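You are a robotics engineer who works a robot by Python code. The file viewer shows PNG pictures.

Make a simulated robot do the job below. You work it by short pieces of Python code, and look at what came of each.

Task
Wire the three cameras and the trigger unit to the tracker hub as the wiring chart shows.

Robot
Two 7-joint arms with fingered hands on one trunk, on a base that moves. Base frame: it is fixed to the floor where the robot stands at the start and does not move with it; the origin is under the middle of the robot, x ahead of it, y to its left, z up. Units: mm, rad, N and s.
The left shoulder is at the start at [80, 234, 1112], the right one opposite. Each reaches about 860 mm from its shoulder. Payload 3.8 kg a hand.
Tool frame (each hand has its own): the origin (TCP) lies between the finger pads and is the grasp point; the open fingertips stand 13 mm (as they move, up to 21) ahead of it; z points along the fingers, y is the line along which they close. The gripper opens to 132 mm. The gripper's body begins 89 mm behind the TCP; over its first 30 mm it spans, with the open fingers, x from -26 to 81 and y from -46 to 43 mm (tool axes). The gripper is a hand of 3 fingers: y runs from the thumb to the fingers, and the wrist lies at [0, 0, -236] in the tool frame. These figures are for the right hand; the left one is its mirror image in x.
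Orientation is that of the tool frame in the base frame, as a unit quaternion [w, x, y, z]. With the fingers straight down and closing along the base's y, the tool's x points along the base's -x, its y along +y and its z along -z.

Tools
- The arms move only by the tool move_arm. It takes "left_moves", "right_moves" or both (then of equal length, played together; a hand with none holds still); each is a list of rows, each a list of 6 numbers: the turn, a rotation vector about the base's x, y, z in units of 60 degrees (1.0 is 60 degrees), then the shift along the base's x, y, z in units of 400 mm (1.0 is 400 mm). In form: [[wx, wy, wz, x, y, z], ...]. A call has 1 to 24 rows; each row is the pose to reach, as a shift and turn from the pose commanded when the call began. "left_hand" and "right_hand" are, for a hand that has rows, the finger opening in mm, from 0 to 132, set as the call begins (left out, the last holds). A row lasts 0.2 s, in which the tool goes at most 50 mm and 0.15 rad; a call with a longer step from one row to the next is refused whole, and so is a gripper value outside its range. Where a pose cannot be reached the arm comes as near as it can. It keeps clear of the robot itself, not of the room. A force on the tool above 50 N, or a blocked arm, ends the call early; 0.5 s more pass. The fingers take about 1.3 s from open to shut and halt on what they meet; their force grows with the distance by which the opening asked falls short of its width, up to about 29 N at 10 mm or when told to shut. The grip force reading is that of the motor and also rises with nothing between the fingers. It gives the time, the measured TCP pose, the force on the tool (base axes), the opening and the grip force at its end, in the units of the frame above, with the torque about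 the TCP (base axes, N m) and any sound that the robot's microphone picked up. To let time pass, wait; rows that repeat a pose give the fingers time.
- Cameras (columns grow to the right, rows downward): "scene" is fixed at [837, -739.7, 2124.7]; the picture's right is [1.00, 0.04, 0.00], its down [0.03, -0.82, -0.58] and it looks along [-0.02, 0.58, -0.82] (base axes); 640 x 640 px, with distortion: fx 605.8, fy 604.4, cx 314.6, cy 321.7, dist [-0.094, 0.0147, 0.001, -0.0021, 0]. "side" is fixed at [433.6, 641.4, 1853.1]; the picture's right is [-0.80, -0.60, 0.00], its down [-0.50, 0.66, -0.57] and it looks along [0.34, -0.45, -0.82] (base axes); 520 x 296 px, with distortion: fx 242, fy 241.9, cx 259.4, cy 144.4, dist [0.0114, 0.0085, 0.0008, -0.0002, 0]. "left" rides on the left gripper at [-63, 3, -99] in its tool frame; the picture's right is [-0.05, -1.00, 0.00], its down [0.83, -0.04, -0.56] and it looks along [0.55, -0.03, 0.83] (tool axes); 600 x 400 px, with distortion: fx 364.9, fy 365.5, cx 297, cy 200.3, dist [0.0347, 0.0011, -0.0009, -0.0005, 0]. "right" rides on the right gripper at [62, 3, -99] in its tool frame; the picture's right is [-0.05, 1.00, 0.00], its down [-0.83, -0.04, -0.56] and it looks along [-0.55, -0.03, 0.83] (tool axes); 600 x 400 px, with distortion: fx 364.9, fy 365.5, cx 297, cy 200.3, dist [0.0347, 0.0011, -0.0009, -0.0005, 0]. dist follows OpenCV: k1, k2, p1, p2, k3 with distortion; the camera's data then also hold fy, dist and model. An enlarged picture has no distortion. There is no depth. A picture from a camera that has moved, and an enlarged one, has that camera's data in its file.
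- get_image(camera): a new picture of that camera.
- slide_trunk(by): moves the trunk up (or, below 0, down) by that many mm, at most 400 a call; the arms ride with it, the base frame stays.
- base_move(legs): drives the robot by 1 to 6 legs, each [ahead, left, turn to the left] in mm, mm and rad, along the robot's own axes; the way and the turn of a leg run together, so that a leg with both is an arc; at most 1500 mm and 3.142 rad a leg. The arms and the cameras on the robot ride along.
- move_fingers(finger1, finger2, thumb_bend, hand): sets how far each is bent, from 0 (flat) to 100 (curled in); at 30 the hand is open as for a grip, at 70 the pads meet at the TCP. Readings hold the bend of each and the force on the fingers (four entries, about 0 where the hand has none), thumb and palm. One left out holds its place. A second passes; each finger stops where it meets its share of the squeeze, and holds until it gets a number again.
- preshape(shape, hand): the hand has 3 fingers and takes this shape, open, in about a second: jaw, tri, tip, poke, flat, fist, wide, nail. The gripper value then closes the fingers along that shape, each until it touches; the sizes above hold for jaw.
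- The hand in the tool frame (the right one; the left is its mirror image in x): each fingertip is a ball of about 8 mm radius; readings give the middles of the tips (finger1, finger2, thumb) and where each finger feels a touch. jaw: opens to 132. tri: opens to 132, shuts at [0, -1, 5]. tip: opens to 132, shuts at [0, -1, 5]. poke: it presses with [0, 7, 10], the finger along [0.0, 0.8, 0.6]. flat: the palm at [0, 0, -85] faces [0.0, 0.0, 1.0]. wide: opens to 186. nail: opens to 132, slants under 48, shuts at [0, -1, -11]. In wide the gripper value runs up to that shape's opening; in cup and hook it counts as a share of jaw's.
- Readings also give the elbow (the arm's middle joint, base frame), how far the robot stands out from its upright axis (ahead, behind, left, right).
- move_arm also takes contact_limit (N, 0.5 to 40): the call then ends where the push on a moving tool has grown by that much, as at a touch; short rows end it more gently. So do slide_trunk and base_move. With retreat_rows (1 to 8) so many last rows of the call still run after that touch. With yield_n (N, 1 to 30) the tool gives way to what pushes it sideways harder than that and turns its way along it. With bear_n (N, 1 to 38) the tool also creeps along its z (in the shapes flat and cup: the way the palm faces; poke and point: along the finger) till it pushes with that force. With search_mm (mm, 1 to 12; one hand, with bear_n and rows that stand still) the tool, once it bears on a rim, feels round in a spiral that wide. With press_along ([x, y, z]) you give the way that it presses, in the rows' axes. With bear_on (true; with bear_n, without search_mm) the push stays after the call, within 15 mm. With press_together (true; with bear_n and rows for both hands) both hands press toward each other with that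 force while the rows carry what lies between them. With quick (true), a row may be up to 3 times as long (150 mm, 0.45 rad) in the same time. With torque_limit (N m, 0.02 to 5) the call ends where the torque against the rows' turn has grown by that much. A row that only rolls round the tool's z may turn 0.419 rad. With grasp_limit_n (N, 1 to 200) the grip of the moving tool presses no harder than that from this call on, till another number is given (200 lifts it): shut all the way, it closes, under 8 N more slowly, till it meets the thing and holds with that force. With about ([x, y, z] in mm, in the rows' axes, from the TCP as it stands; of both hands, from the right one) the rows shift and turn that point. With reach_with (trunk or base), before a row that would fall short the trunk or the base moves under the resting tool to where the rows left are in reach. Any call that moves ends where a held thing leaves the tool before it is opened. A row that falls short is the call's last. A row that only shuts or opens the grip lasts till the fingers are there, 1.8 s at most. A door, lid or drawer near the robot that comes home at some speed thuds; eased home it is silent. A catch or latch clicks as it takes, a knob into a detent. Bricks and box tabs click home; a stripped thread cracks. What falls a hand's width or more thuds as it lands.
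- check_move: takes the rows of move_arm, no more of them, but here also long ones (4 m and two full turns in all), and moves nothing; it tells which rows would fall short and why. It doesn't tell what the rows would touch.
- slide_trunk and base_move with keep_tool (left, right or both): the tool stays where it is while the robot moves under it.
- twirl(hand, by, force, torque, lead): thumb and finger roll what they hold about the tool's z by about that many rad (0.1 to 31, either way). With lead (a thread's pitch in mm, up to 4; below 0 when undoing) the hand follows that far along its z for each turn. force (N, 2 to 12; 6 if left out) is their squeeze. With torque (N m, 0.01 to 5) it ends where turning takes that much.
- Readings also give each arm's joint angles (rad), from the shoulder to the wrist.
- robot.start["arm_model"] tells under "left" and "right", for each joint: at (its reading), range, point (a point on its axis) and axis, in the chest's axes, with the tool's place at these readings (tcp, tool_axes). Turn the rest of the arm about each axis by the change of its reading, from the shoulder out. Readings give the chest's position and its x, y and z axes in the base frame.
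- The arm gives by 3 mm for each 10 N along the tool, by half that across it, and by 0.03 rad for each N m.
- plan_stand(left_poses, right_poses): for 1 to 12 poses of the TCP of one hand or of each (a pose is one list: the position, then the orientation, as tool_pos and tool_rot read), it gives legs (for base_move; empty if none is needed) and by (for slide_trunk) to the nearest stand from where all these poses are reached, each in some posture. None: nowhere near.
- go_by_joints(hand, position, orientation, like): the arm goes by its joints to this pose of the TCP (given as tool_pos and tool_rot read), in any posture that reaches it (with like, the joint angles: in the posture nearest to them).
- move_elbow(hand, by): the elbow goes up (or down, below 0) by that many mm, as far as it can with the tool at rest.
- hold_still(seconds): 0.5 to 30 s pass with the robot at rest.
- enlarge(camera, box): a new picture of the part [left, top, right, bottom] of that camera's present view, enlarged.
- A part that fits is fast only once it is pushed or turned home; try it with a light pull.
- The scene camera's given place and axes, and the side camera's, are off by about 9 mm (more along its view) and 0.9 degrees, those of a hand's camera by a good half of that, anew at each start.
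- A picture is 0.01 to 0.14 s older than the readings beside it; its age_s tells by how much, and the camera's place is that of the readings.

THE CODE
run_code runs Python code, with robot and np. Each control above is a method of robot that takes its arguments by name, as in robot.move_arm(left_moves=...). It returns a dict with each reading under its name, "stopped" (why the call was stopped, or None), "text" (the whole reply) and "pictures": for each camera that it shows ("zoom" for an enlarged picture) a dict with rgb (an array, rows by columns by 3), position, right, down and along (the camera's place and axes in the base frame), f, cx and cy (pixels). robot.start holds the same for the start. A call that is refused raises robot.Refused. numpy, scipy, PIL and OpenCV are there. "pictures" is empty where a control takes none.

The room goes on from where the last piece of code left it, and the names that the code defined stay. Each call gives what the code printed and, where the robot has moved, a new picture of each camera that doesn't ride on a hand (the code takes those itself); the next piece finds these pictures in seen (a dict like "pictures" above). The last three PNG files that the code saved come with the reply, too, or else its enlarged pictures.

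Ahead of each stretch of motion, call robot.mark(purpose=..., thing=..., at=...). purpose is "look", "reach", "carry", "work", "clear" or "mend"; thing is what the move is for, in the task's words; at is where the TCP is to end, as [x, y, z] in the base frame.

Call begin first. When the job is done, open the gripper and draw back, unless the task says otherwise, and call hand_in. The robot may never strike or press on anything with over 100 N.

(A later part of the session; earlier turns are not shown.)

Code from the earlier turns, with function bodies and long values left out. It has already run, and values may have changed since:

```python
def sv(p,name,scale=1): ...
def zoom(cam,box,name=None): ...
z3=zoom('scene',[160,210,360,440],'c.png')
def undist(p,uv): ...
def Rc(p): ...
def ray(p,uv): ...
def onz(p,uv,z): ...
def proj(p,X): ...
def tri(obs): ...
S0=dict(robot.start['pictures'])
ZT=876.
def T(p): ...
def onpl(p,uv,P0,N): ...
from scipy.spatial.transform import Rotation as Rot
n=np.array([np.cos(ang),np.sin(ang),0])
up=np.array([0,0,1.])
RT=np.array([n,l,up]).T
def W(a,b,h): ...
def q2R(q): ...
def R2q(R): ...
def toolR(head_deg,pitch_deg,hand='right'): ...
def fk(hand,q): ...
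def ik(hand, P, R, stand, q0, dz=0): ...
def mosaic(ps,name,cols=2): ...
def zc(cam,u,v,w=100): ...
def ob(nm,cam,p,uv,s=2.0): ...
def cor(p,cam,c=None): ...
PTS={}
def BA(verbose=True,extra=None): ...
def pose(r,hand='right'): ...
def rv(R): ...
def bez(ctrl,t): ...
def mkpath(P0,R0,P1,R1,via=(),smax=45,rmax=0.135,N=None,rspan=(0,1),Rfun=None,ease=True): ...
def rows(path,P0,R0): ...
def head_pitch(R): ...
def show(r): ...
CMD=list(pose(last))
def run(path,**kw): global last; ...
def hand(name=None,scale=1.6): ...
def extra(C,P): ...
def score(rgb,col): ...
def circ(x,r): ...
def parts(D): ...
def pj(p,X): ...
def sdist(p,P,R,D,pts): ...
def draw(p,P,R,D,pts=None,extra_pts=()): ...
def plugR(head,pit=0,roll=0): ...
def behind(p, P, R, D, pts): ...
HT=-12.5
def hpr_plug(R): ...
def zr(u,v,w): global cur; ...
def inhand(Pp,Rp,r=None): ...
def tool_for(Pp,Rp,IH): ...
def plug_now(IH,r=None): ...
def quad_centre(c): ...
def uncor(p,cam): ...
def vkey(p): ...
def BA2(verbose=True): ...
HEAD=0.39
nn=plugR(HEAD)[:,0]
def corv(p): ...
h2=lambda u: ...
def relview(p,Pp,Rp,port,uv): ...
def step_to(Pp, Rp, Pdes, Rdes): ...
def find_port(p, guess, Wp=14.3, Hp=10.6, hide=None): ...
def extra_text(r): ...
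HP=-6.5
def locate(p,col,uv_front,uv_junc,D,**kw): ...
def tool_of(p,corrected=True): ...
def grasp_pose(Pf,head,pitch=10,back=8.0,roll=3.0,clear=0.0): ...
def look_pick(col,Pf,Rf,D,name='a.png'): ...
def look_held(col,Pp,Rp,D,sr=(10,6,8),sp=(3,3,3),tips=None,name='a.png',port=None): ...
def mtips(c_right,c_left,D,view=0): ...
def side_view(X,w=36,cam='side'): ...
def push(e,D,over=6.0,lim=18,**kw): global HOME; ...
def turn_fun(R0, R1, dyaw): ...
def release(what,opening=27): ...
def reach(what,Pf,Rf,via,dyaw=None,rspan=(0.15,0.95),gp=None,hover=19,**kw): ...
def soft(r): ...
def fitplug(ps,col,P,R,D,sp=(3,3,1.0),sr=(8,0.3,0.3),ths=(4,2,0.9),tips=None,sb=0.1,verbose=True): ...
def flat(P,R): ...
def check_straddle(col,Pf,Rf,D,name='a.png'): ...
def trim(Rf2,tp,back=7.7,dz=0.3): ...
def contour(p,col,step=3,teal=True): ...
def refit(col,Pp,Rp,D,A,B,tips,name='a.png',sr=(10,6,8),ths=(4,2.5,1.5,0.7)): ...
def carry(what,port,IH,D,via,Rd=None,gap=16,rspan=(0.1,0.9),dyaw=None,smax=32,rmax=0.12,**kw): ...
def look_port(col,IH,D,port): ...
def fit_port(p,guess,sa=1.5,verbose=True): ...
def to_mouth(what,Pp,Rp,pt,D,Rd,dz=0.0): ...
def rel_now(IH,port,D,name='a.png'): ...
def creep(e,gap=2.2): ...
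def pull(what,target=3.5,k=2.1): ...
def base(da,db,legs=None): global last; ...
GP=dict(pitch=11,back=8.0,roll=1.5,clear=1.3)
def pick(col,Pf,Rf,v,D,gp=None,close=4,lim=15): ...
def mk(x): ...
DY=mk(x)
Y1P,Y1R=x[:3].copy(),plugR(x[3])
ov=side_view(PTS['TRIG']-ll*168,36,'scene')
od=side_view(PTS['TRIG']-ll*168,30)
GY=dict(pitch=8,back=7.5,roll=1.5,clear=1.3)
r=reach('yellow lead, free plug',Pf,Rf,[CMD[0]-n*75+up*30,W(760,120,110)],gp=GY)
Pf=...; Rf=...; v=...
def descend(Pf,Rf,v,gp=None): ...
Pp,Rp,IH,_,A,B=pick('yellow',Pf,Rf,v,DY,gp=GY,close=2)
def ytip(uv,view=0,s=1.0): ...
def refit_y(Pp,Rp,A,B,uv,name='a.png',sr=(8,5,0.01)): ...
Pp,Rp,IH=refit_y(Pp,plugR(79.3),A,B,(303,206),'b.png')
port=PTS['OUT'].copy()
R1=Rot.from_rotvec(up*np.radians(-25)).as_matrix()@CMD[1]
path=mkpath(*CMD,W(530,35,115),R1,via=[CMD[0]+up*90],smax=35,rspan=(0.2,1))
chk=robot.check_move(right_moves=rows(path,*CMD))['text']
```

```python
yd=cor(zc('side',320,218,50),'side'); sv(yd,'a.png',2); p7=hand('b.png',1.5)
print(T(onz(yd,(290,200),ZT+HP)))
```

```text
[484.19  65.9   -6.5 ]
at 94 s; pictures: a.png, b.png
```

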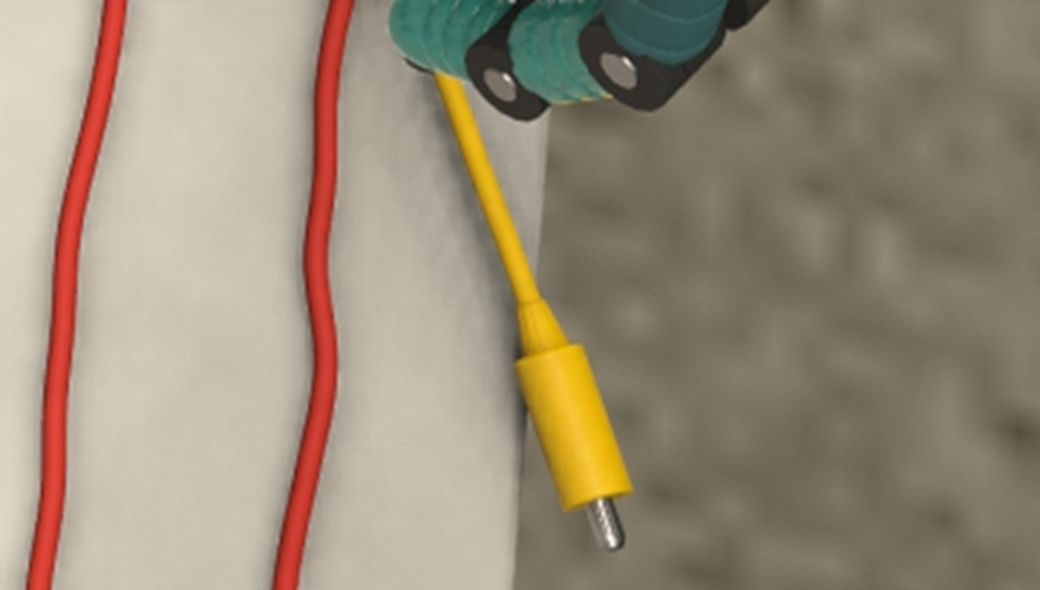

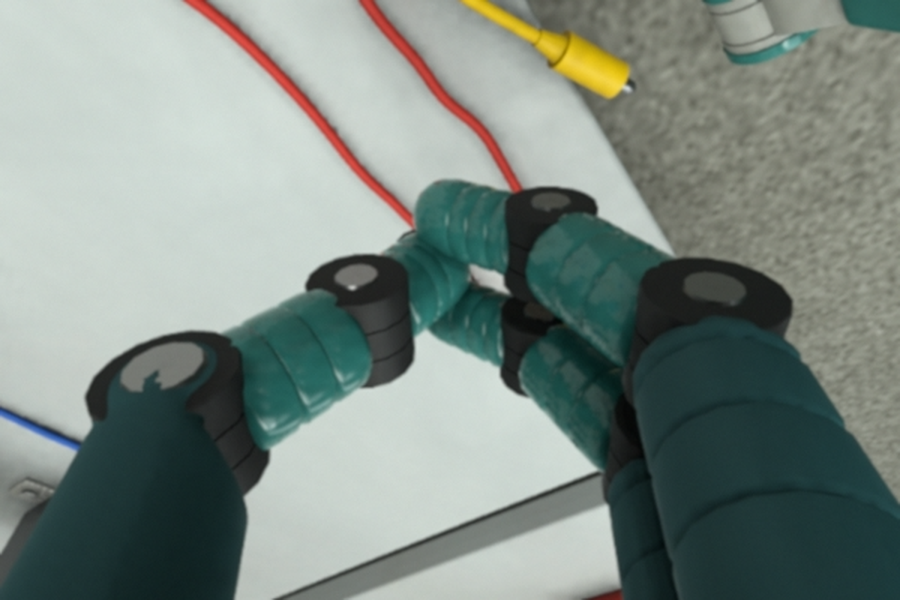

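```python
yh=zr(385,42,130)
Jy,e1=tri([(yd,(531/2,302/2)),(cor(p7,'right'),(538/1.5,37/1.5))]); Ty,e2=tri([(yd,(614/2,548/2)),(cor(p7,'right'),(633/1.5,88/1.5))])
print(T(Jy),e1,T(Ty),e2,np.linalg.norm(Ty-Jy))
d=(Ty-Jy)@RT; hd=np.degrees(np.arctan2(d[1],d[0])); pit=np.degrees(np.arcsin(d[2]/np.linalg.norm(d))); print(hd,pit)
Rf=plugR(hd,pit); Pf=Jy+Rf[:,0]*(DY['L']+DY['Lc'])
Pf,Rf,cp=fitplug([yh],'yellow',Pf,Rf,DY,sp=(3,3,2),sr=(5,5,0.01))
mosaic([draw(yh,Pf,Rf,DY,cp[0]),draw(yd,Pf,Rf,DY)],'a.png')
robot.mark(purpose='mend',thing='dropped yellow lead plug',at=[float(v) for v in Pf-Rf[:,0]*21])
r=robot.preshape(shape='nail',hand='right'); last=r; show(r)
base(-80,10)
Rg=toolR(hpr_plug(Rf)[0],4); Ph=Pf-Rf[:,0]*22; Ph[2]=ZT+22
path=mkpath(*CMD,Ph,Rg,via=[Ph+up*70],smax=30)
chk=robot.check_move(right_moves=rows(path,*CMD))['text']; print(len(path),chk[:250])
if chk.startswith('every'):
    run(path+[path[-1]],right_hand=26)
    p8=hand('b.png',1.6); sv(side_view(Ph,45),'c.png',2)
```

```text
[493.64  49.13  -6.69] [1.2, 1.2] [473.3   90.78 -12.22] [1.5, 1.5] 46.685464423045445
116.02404546249555 -6.804387911684401
plug [476.02  82.64  -8.88] [116.01  -7.62  -0.  ] dx [-0.59  1.13  2.31 -0.01  0.82  0.    0.11] sd [0.86 0.24 1.33 0.33 1.65 0.01] n [206] mad 0.045
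t 94.8 stop None | T [530.19  35.52 114.9 ] hpr [55.72  7.84  1.65] F [-0.57 -0.29 -0.2 ] M [-0.01  0.02 -0.05] w 124.7 gf 0.0
   tips [[12.1, 69.2, 7.0], [-11.9, 71.7, 7.1], [-0.2, -72.0, 4.3]] ff [0.0, 0.0, 0.0, 0.0, 0.0, 0.1] q [1.88, 1.524, -0.941, 2.482, 1.998, -1.511, -1.1] elb [ 453. -283.  313.]
t 96.5 stop None | T [448.37  46.29 115.4 ] hpr [55.96  8.02  1.48] F [ 0.23 -0.22  0.  ] M [-0.02  0.01  0.  ] w 132.0 gf 0.0
   tips [[11.8, 74.0, 6.3], [-11.6, 74.4, 4.5], [0.3, -75.3, 4.3]] ff [0.0, 0.0, 0.0, 0.0, 0.0, 0.1] q [1.88, 1.524, -0.941, 2.482, 1.998, -1.511, -1.1] elb [ 377. -272.  313.]
stand [130.12 229.26] -0.4284768249923425
9 every row is in reach
right fingertips at the last pose, as now bent (base frame): [[379.0, 195.0, 891.0], [360.0, 210.0, 893.0], [464.0, 317.0, 893.0]]
t 98.9 stop None | T [485.25  61.33  19.6 ] hpr [115.8    4.06   0.24] F [-1.   -0.75  0.2 ] M [ 0.02  0.05 -0.03] w 26.7 gf 0.1
   tips [[11.7, 20.1, -10.9], [-12.6, 20.2, -11.4], [0.7, -21.9, -11.7]] ff [0.0, 0.0, 0.0, 0.0, 0.0, 0.0] q [1.674, 1.292, -1.058, 2.356, 1.71, -1.539, -2.142] elb [ 428. -242.  245.]
at 99 s; pictures: scene, side, a.png, b.png, c.png
```

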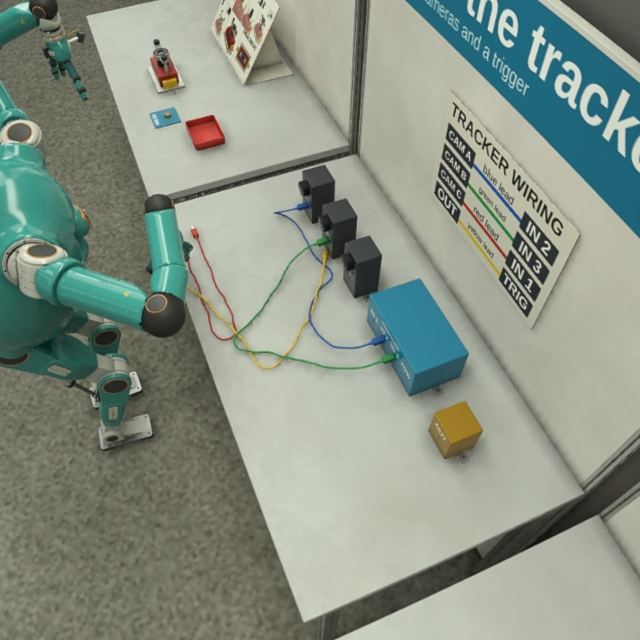

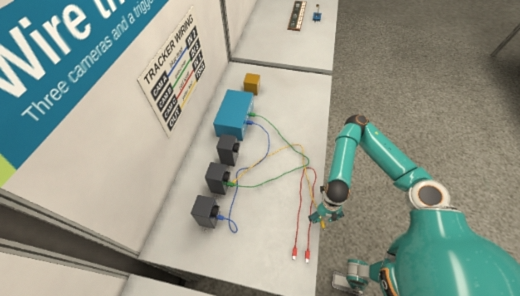

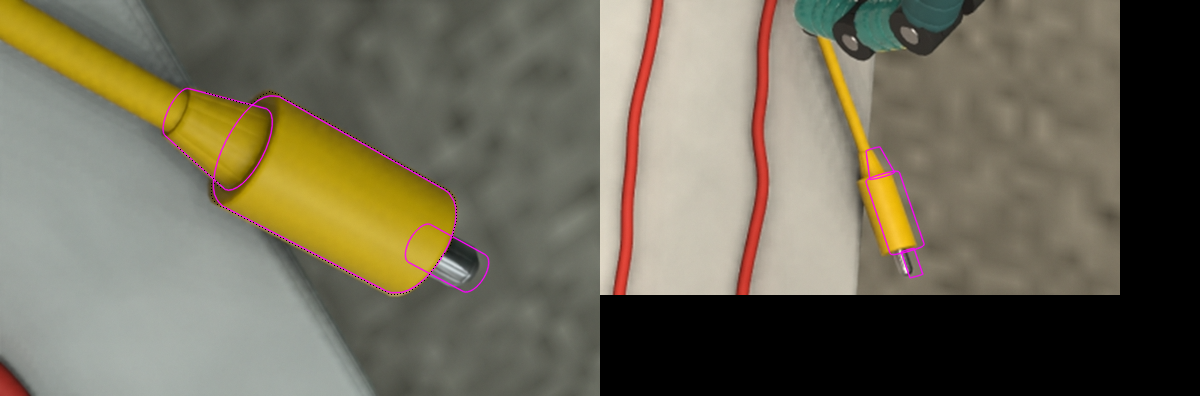

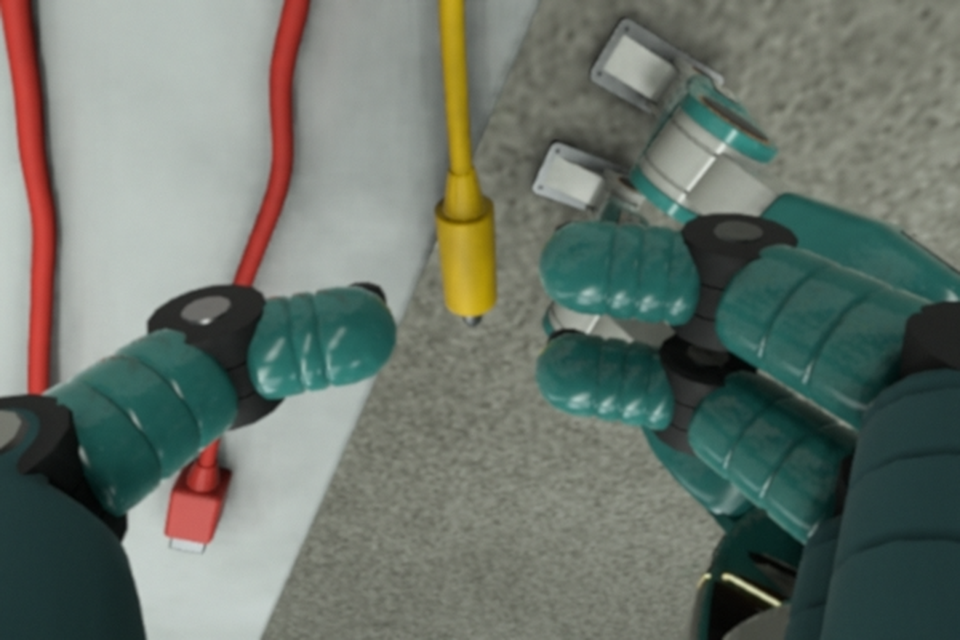

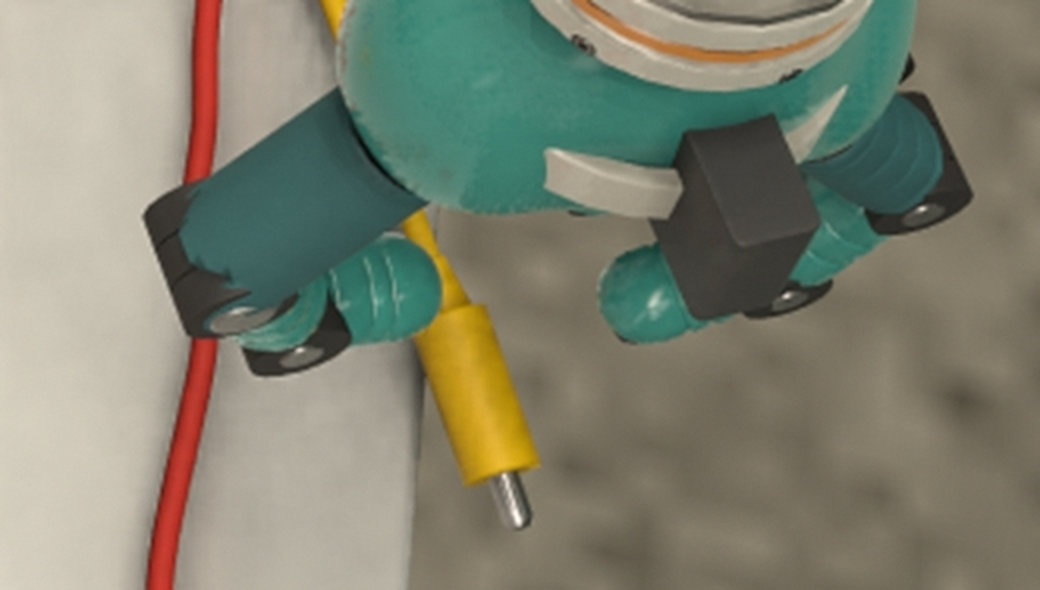

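```python
v=zr(291,160,200)
Pf,Rf,cp=fitplug([v],'yellow',Pf,Rf,DY,sp=(3,3,1.0),sr=(5,2,0.01))
def nail_pose(Pf,Rf,back=8.5,roll=0.0,dpitch=0.0):
    e_=hpr_plug(Rf); f=plugR(e_[0])[:,0]; y=np.cross(up,f)
    R=Rot.from_rotvec(f*np.radians(roll)).as_matrix()@toolR(e_[0],e_[1]+dpitch)
    P=Pf-f*(back+(R@np.array([-12.2,0,-11]))@f)-y*((R@np.array([0,-0.8,-11]))@y+0.7)
    return P,R
Pg,Rg=nail_pose(Pf,Rf,8.5,-1.5,1.5); print(T(Pg),head_pitch(Rg))
d=Pg-tool_of(v)[0]+plugR(hpr_plug(Rf)[0])@np.array([1.0,0.2,0]); dxy=np.array([d[0],d[1],0]); print(dxy@RT)
mosaic([draw(v,Pf,Rf,DY,cp[0])],'b.png',1)
z0=CMD[0][2]-ZT
path=[(CMD[0]+dxy*min(1,(i+1)/3)-up*(z0-h),Rot.from_rotvec(rv(Rg@CMD[1].T)*min(1,(i+1)/3)).as_matrix()@CMD[1]) for i,h in enumerate([14,8,2,-3,-8,-11,-13,-15,-17,-19])]
r=run(path,contact_limit=2.0); CMD[1]=Rg
v=zr(291,195,220); Pf2,Rf2,cp=fitplug([v],'yellow',Pf,Rf,DY,sp=(3,3,1.5),sr=(5,2,0.01)); Pt,Rt=tool_of(v)
print([np.round(Rf2.T@(Pt+Rt@np.array(t)-Pf2),1) for t in [(12,20.2,-11),(-12,20.2,-11),(0,-21.9,-11.5)]])
mosaic([draw(v,Pf2,Rf2,DY,cp[0]),side_view(Pf2,36)],'a.png')
```

```text
plug [477.63  84.    -8.72] [116.12  -7.2    0.01] dx [ 0.5  -2.04  0.23  0.11 -0.42 -0.   -0.04] sd [0.69 0.07 0.72 0.18 1.08 0.01] n [196] mad 0.04
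[487.36  64.57  -8.72] (np.float64(116.11956576354056), np.float64(-5.703579419610509), np.float64(-1.4999999999999998))
[1.25 2.8  0.  ]
t 101.9 stop stopped in row 10 (right hand): the force on the tool changed by as much as was asked; the commanded pose now lies on the row's line, as far along as the tool got | T [486.92  64.74 -19.  ] hpr [115.83  -6.06  -1.45] F [-0.72  0.11  0.1 ] M [ 0.02  0.02 -0.01] w 25.6 gf 0.0
   tips [[11.3, 21.8, -10.5], [-12.4, 20.6, -11.3], [0.7, -21.9, -11.7]] ff [0.0, 0.0, 0.1, 0.0, 0.4, 0.0] q [1.679, 1.147, -1.182, 2.403, 1.477, -1.635, -1.965] elb [ 459. -214.  222.]
   right_touch [None, None, [-5.2, -16.5, -3.0]]
plug [476.98  84.22  -9.37] [116.12  -6.84   0.01] dx [ 0.56  0.49 -0.58  0.   -0.37 -0.   -0.05] sd [0.61 0.06 0.66 0.16 1.09 0.01] n [246] mad 0.038
[array([-31.6,  19.4,  -2.2]), array([-7.6, 19.3, -1.9]), array([-19.8, -22.7,  -0.4])]
at 102 s; pictures: scene, side, b.png, a.png
```

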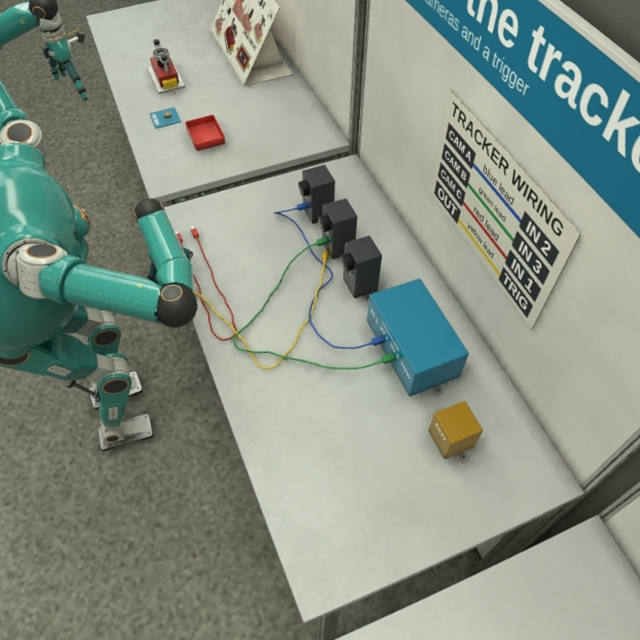

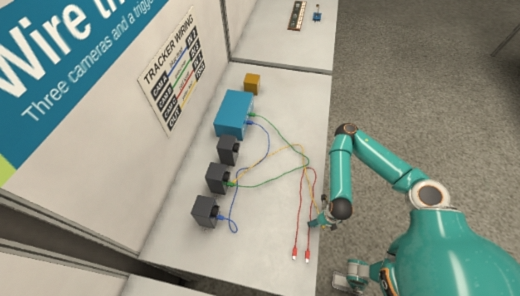

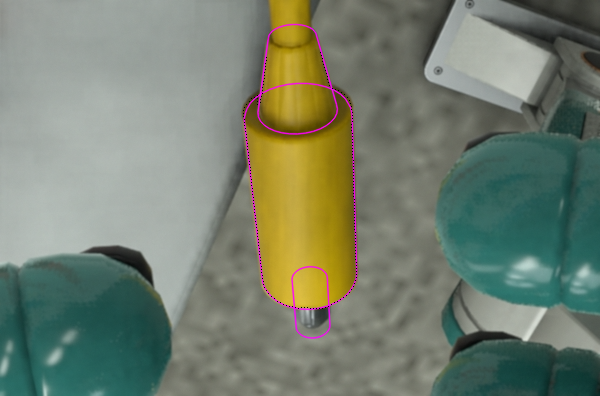

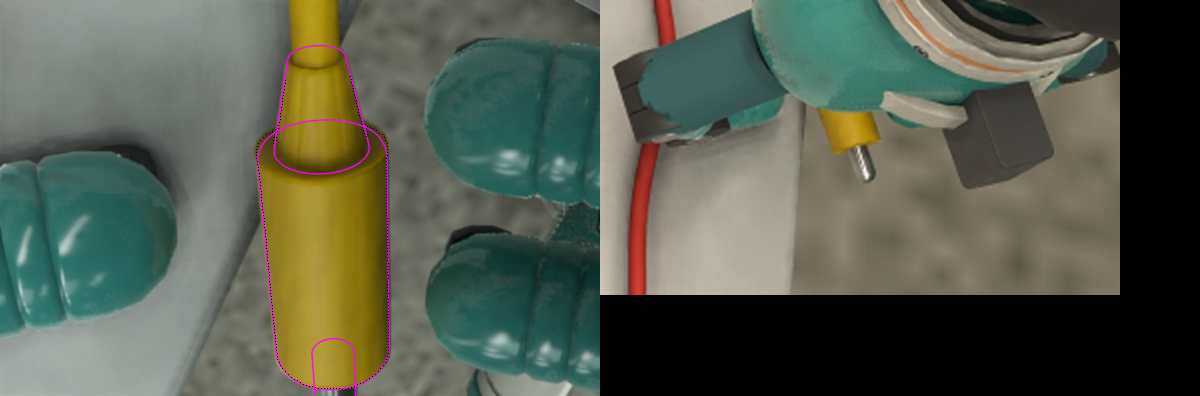

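```python
r=run([(CMD[0],CMD[1])]*2,right_hand=0,grasp_limit_n=12)
def look_y(Pp,Rp,name='a.png'):
    A=zr(296,255,130); B=zr(297,178,130)
    Pp,Rp,cp=fitplug([A,B],'yellow',Pp,Rp,DY,sp=(3,3,2),sr=(8,4,0.01))
    Pt,Rt=tool_of(A); IH=(Rt.T@(Pp-Pt),Rt.T@Rp)
    print('in hand',IH[0],'axis',IH[1][:,0],'front ball',IH[1].T@(np.array([-12,12,-11])-IH[0]))
    mosaic([draw(A,Pp,Rp,DY,cp[0]),draw(B,Pp,Rp,DY,cp[1]),A,B],name)
    return Pp,Rp,IH,A,B
Pp,Rp,IH,A,B=look_y(Pf2,Rf2)
```

```text
t 103.5 stop None | T [487.05  64.79 -19.1 ] hpr [115.83  -6.06  -1.45] F [ 0.9  -0.19 -0.4 ] M [ 0.02 -0.01 -0.01] w 7.3 gf 11.9
   tips [[12.1, 8.8, -11.9], [-12.1, 10.8, -10.6], [0.3, -13.8, -13.1]] ff [4.5, 4.7, 0.0, 0.0, 9.3, 0.0] q [1.679, 1.145, -1.182, 2.403, 1.477, -1.637, -1.965] elb [ 460. -210.  224.]
   right_touch [[8.7, 5.7, -10.6], [-11.0, 5.1, -9.8], [-0.2, -7.7, -10.7]]
plug [481.07  87.53  -8.17] [112.05  -4.08  -0.47] dx [ 1.02 -5.13  1.33 -4.07 -2.74 -0.    0.02] sd [0.69 0.09 0.69 0.15 1.71 0.01] n [162, 113] mad 0.062
in hand [-20.86  -4.05 -13.59] axis [-1.   -0.07 -0.03] front ball [-9.99 15.36 -2.65]
at 104 s; pictures: scene, side, a.png
```

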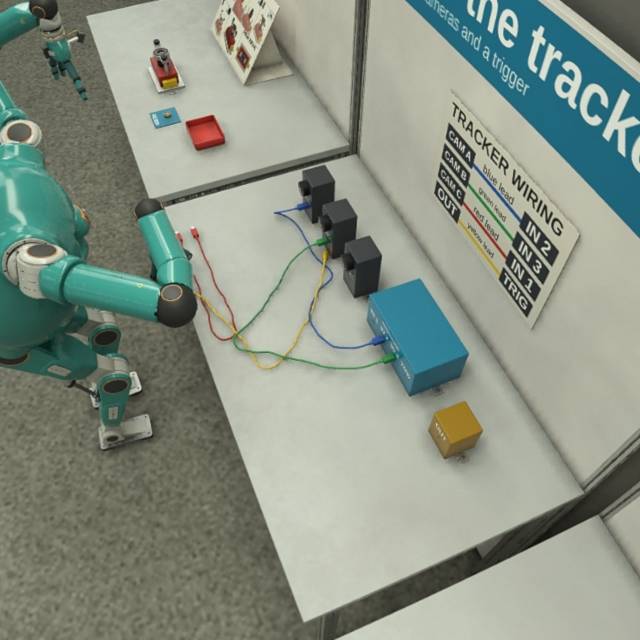

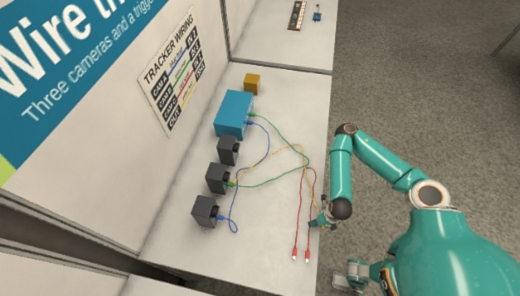

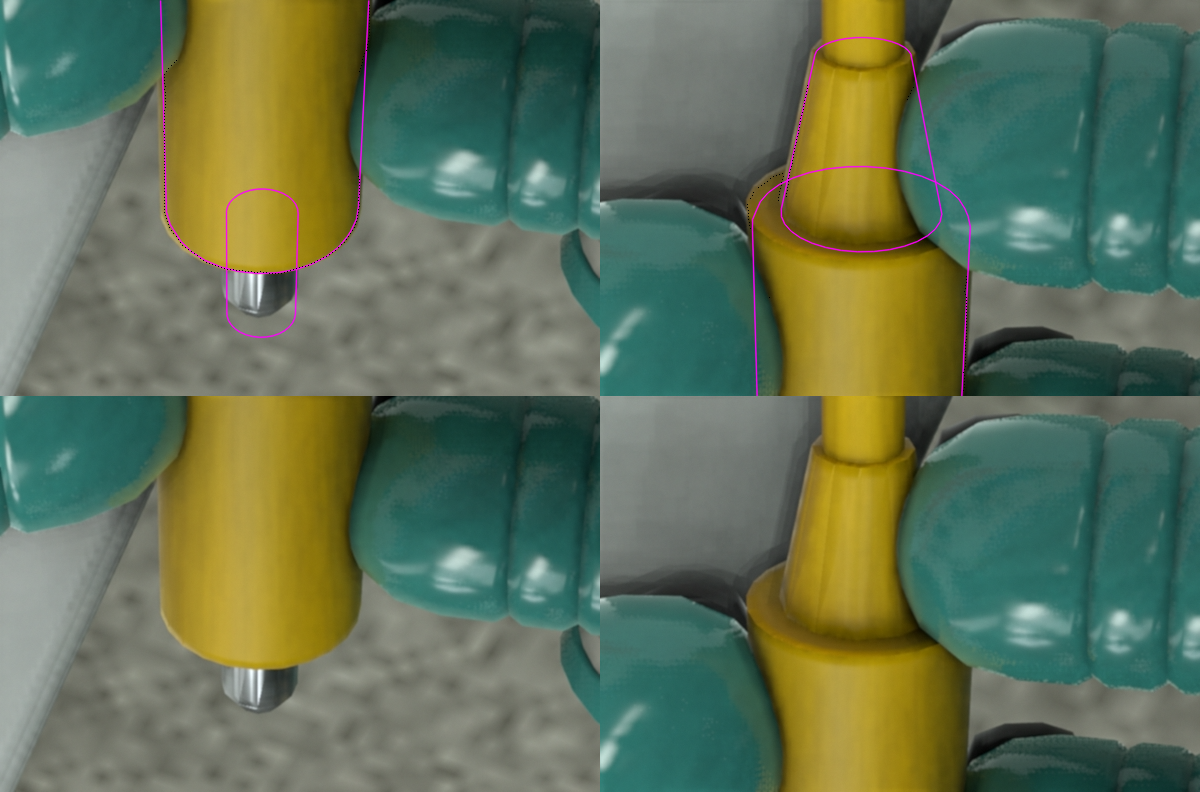

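```python
port=PTS['OUT'].copy(); port[2]=PTS['TRIG'][2]
robot.mark(purpose='carry',thing='yellow lead plug to OUT',at=[float(v) for v in tool_for(port,plugR(HEAD),IH)[0]])
R1=toolR(40,0)
path=mkpath(*CMD,W(510,30,30),R1,via=[CMD[0]+up*45+n*15],smax=20,rmax=0.12,rspan=(0.15,1))
chk=robot.check_move(right_moves=rows(path,*CMD))['text']; print(len(path),chk[:250])
if chk.startswith('every'):
    run(path+[path[-1]])
    Pp,Rp,IH,A,B=look_y(*plug_now(IH)); print(hpr_plug(Rp))
    sv(side_view(W(620,-100,-6),190),'b.png',2)
```

```text
13 every row is in reach
right fingertips at the last pose, as now bent (base frame): [[439.0, 234.0, 917.0], [447.0, 256.0, 917.0], [465.0, 235.0, 919.0]]
t 106.6 stop None | T [512.46  30.65  29.1 ] hpr [39.87 -0.13  0.22] F [-0.27 -0.1   0.2 ] M [ 0.02 -0.02 -0.03] w 7.1 gf 12.0
   tips [[12.1, 8.8, -11.9], [-12.1, 10.8, -10.6], [0.0, -14.0, -12.0]] ff [4.5, 4.9, 0.1, 0.0, 9.4, 0.0] q [1.676, 1.335, -1.061, 2.29, 1.693, -1.592, -0.92] elb [ 419. -252.  253.]
   right_touch [[7.3, 5.1, -9.7], [-10.8, 5.3, -9.7], [-0.3, -7.7, -10.3]]
plug [529.19  41.79  43.66] [36.39  1.93  1.65] dx [-1.01  1.89  1.01  0.35 -0.2  -0.   -0.09] sd [0.63 0.05 0.69 0.15 1.6  0.01] n [178, 121] mad 0.048
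in hand [-20.24  -3.92 -14.18] axis [-1.   -0.06 -0.04] front ball [-9.29 15.33 -3.2 ]
[36.39  1.93  1.65]
at 107 s; pictures: scene, side, a.png, b.png
```

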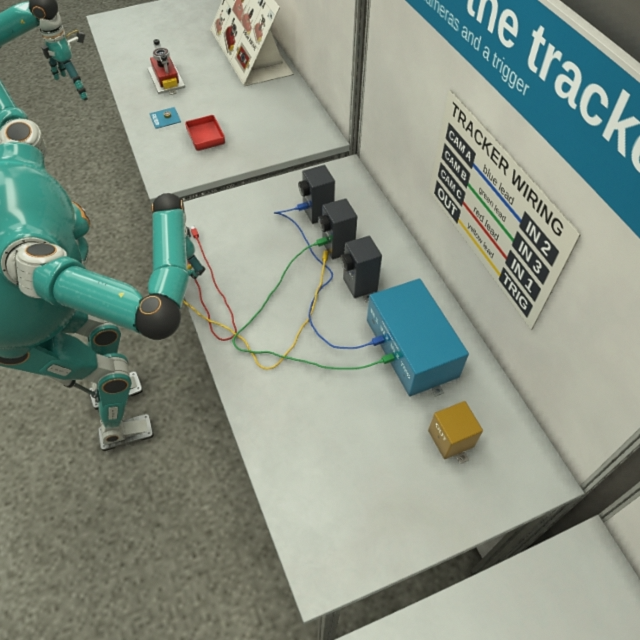

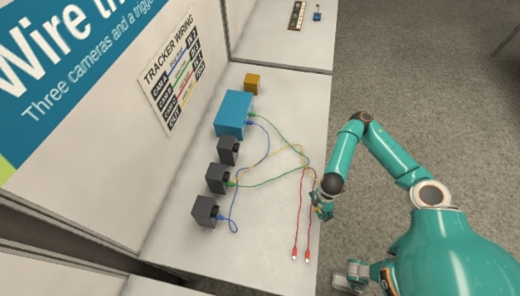

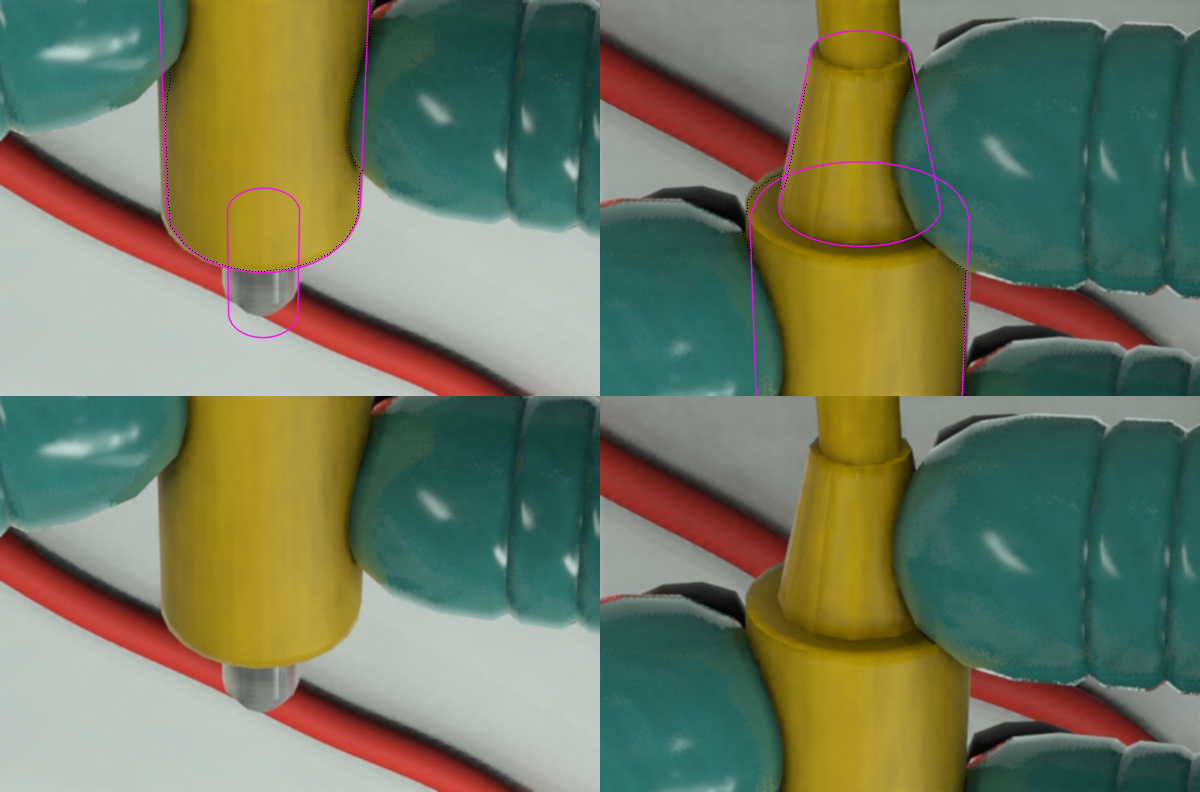

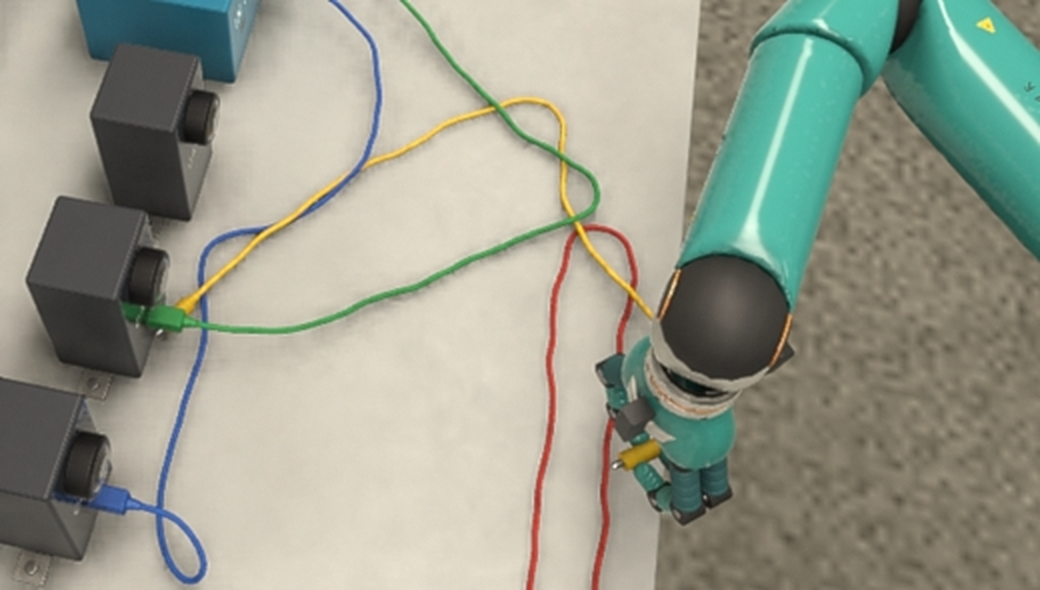

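```python
base(0,0,legs=[(20,-260),(112,-160)])
sv(side_view(W(680,-250,-6),190),'a.png',2.2); sv(side_view(W(720,-250,-6),240,'scene'),'b.png',1.4)
```

```text
t 111.3 stop None | T [ 646.59 -397.26   29.7 ] hpr [39.87 -0.19  0.12] F [-1.05 -0.62 -1.3 ] M [ 0.   -0.01 -0.02] w 7.0 gf 12.1
   tips [[12.1, 8.8, -11.9], [-12.1, 10.8, -10.6], [0.0, -14.0, -12.0]] ff [4.5, 4.7, 0.0, 0.0, 9.3, 0.0] q [1.676, 1.337, -1.059, 2.29, 1.695, -1.592, -0.922] elb [ 551. -680.  256.]
   right_touch [[9.0, 5.5, -10.4], [-10.6, 5.3, -10.0], [0.0, -8.0, -10.9]]
stand [ 259.58 -200.7 ] -0.5430683840185073
at 111 s; pictures: scene, side, a.png, b.png
```

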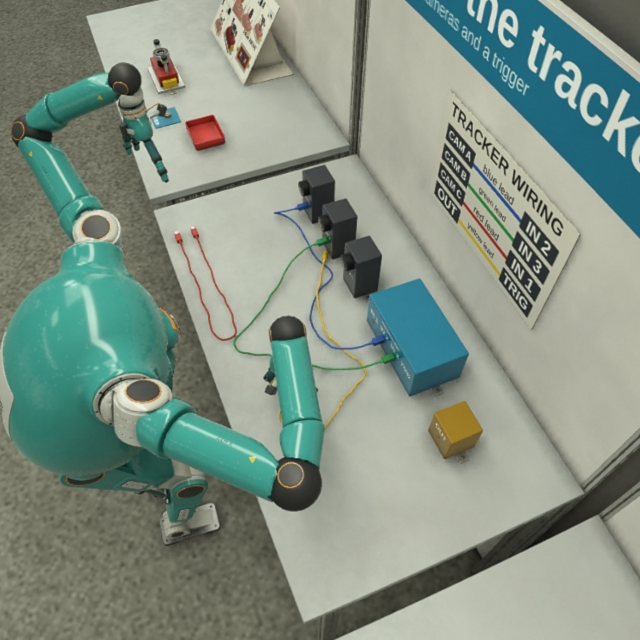

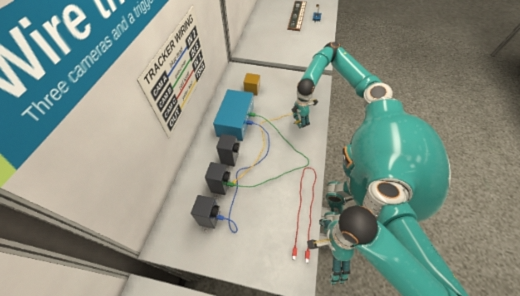

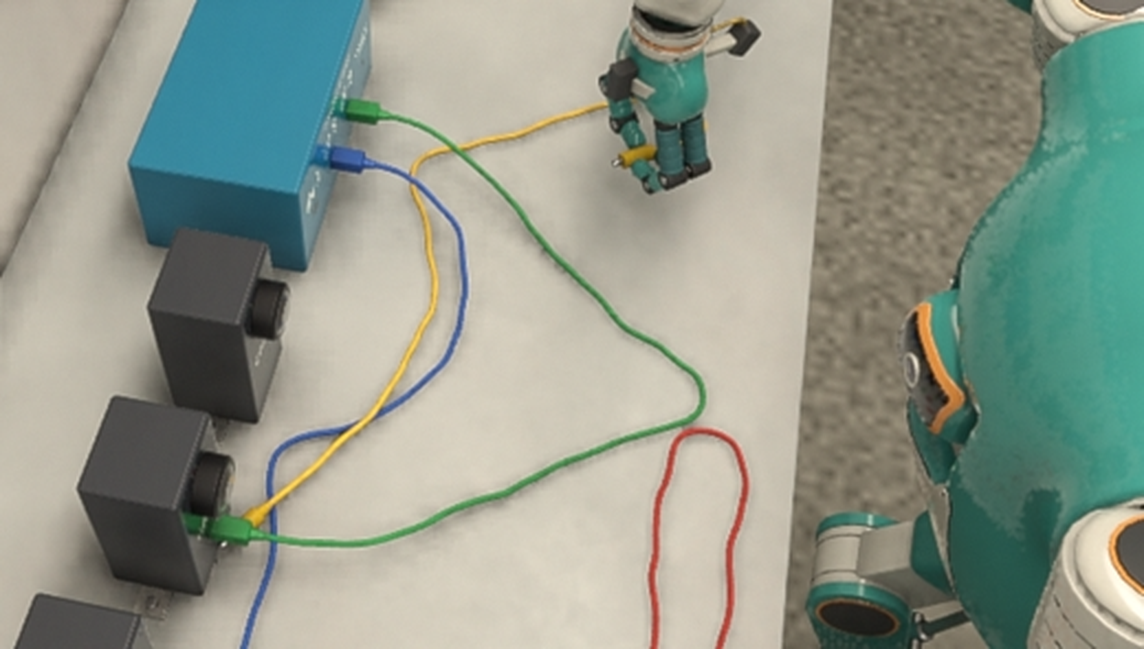

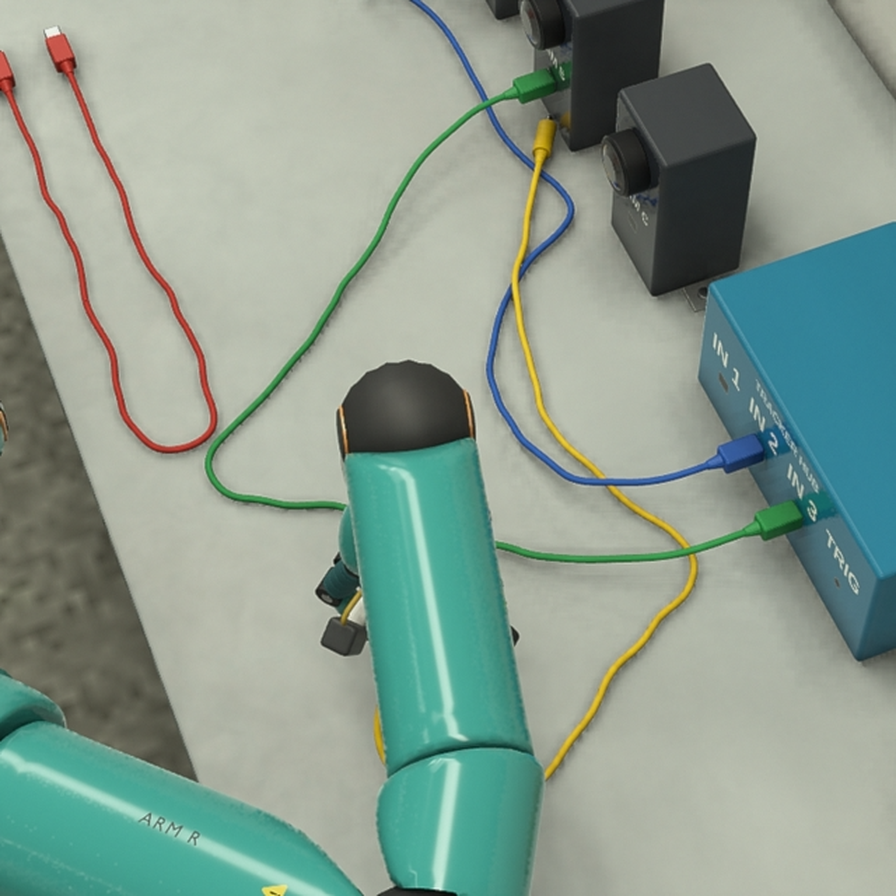

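```python
sc_=cor(z3,'scene')
pl_=[(263,141),(268,180),(282,220),(285,260),(300,300),(312,360),(313,400),(325,432),(345,442),(368,432),(381,400),(378,360),(352,320),(335,275),(312,235),(302,190),(290,148)]
X=np.array([onz(sc_,u,ZT+HT+2) for u in pl_]); print('cord length',np.linalg.norm(np.diff(X,axis=0),axis=1).sum())
robot.mark(purpose='mend',thing='yellow lead: draw its far plug away from CAM B',at=[float(v) for v in W(590,-820,30)])
R1=toolR(0,0)
path=mkpath(*CMD,W(590,-820,30),R1,via=[W(640,-600,35)],smax=35,rmax=0.12)
chk=robot.check_move(right_moves=rows(path,*CMD))['text']; print(len(path),chk[:250])
if chk.startswith('every'):
    run(path)
    sv(side_view(W(700,-300,-6),190),'a.png',2.2); sv(side_view(W(740,-250,-6),240,'scene'),'b.png',1.4)
```

```text
cord length 737.8834696288843
14 every row is in reach
right fingertips at the last pose, as now bent (base frame): [[861.0, -498.0, 917.0], [882.0, -487.0, 917.0], [882.0, -514.0, 918.0]]
t 114.5 stop None | T [ 589.91 -821.24   29.2 ] hpr [ 0.05 -0.14 -0.09] F [ 0.54 -0.03 -1.3 ] M [-0.01 -0.02 -0.04] w 6.1 gf 12.2
   tips [[12.1, 8.8, -11.9], [-12.0, 10.3, -10.9], [0.0, -14.0, -12.0]] ff [5.4, 5.6, 0.1, 0.1, 11.0, 0.0] q [1.321, 2.187, -1.333, 1.674, 2.023, -1.218, -1.787] elb [ 318. -735.  362.]
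   right_touch [[8.9, 3.7, -10.1], [-10.8, 5.1, -9.9], [-1.6, -8.1, -11.6]]
at 114 s; pictures: scene, side, a.png, b.png
```

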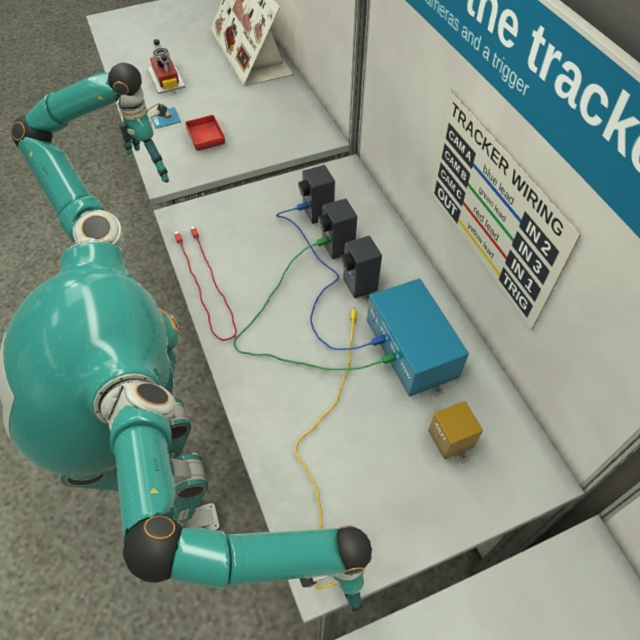

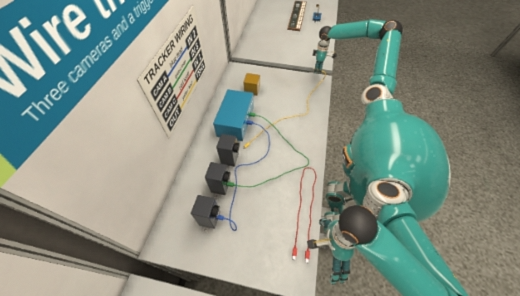

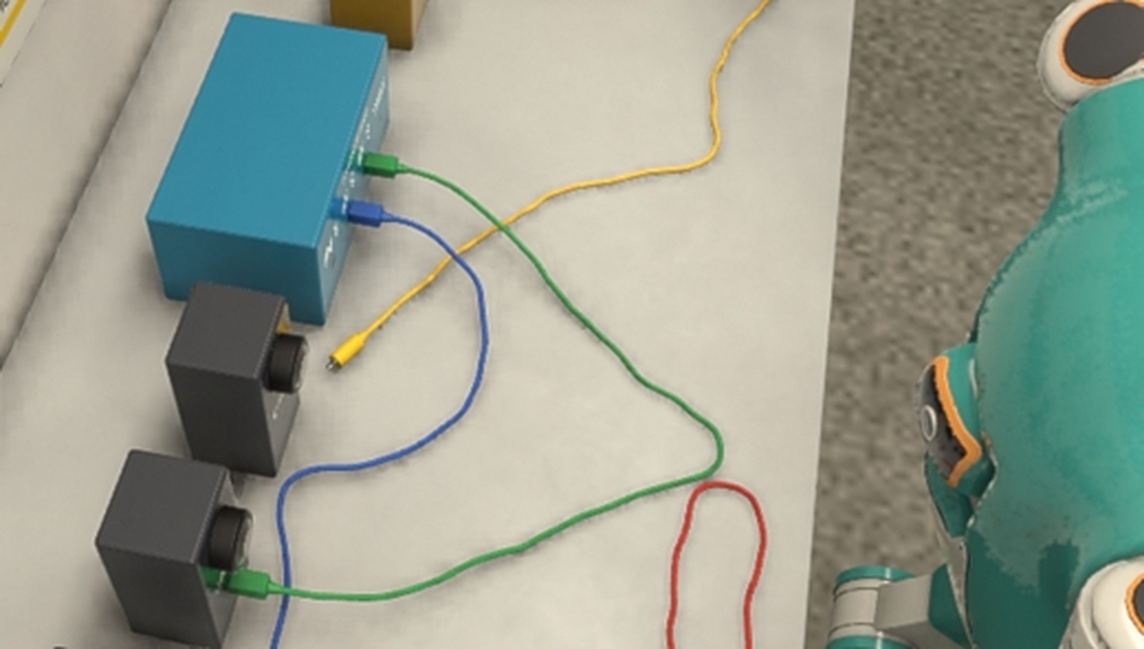

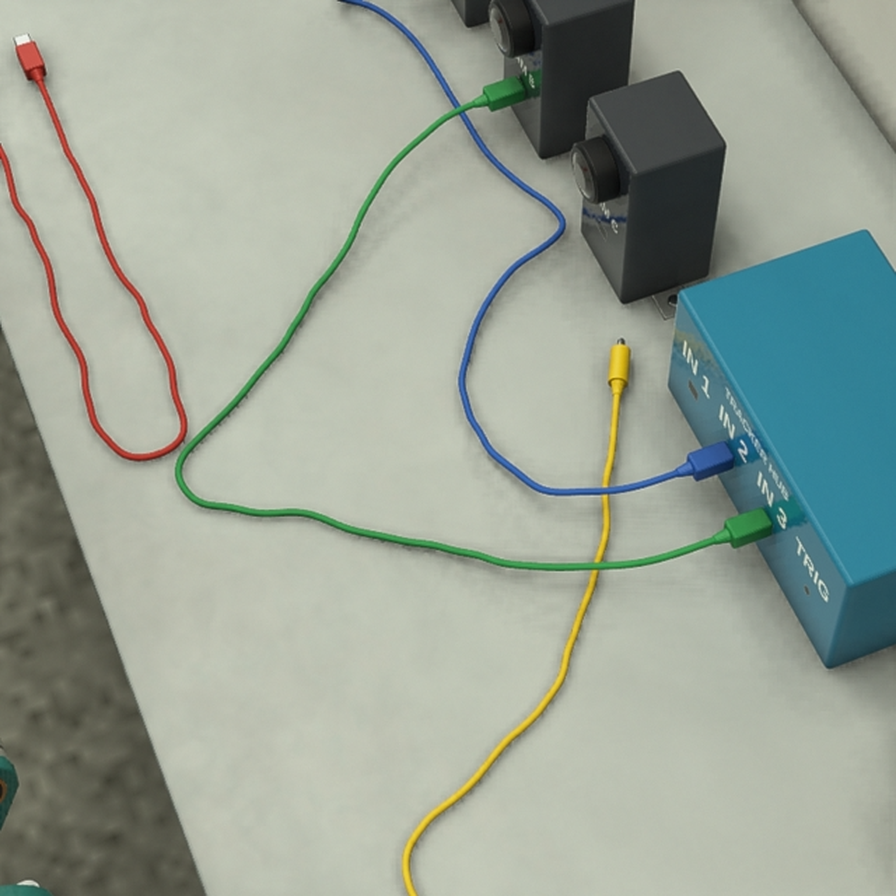

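```python
nb=cor(zc('side',290,45,160),'side'); sv(nb,'a.png',2)
sd_=cor(S0['side'],'side')
for nm,uv in [('keyboard',(296,29)),('blue thing',(317,21)),('gap',(300,66)),('near edge',(332,60))]: print(nm,T(onz(sd_,uv,ZT+HT)))
Pp,Rp,IH,A,B=look_y(*plug_now(IH),name='b.png'); print(hpr_plug(Rp))
```

```text
keyboard [  779.68 -1316.3    -12.5 ]
blue thing [  639.5  -1455.97   -12.5 ]
gap [ 697.37 -901.48  -12.5 ]
near edge [  503.2  -1004.21   -12.5 ]
plug [ 609.79 -822.69   44.03] [-4.78  4.05  1.33] dx [-0.52  2.42  0.67 -1.35 -2.06 -0.   -0.08] sd [0.6  0.06 0.67 0.16 1.64 0.01] n [139, 121] mad 0.034
in hand [-20.29  -4.5  -14.14] axis [-0.99 -0.08 -0.07] front ball [-9.86 15.68 -2.8 ]
[-4.78  4.05  1.33]
at 114 s; pictures: a.png, b.png
```

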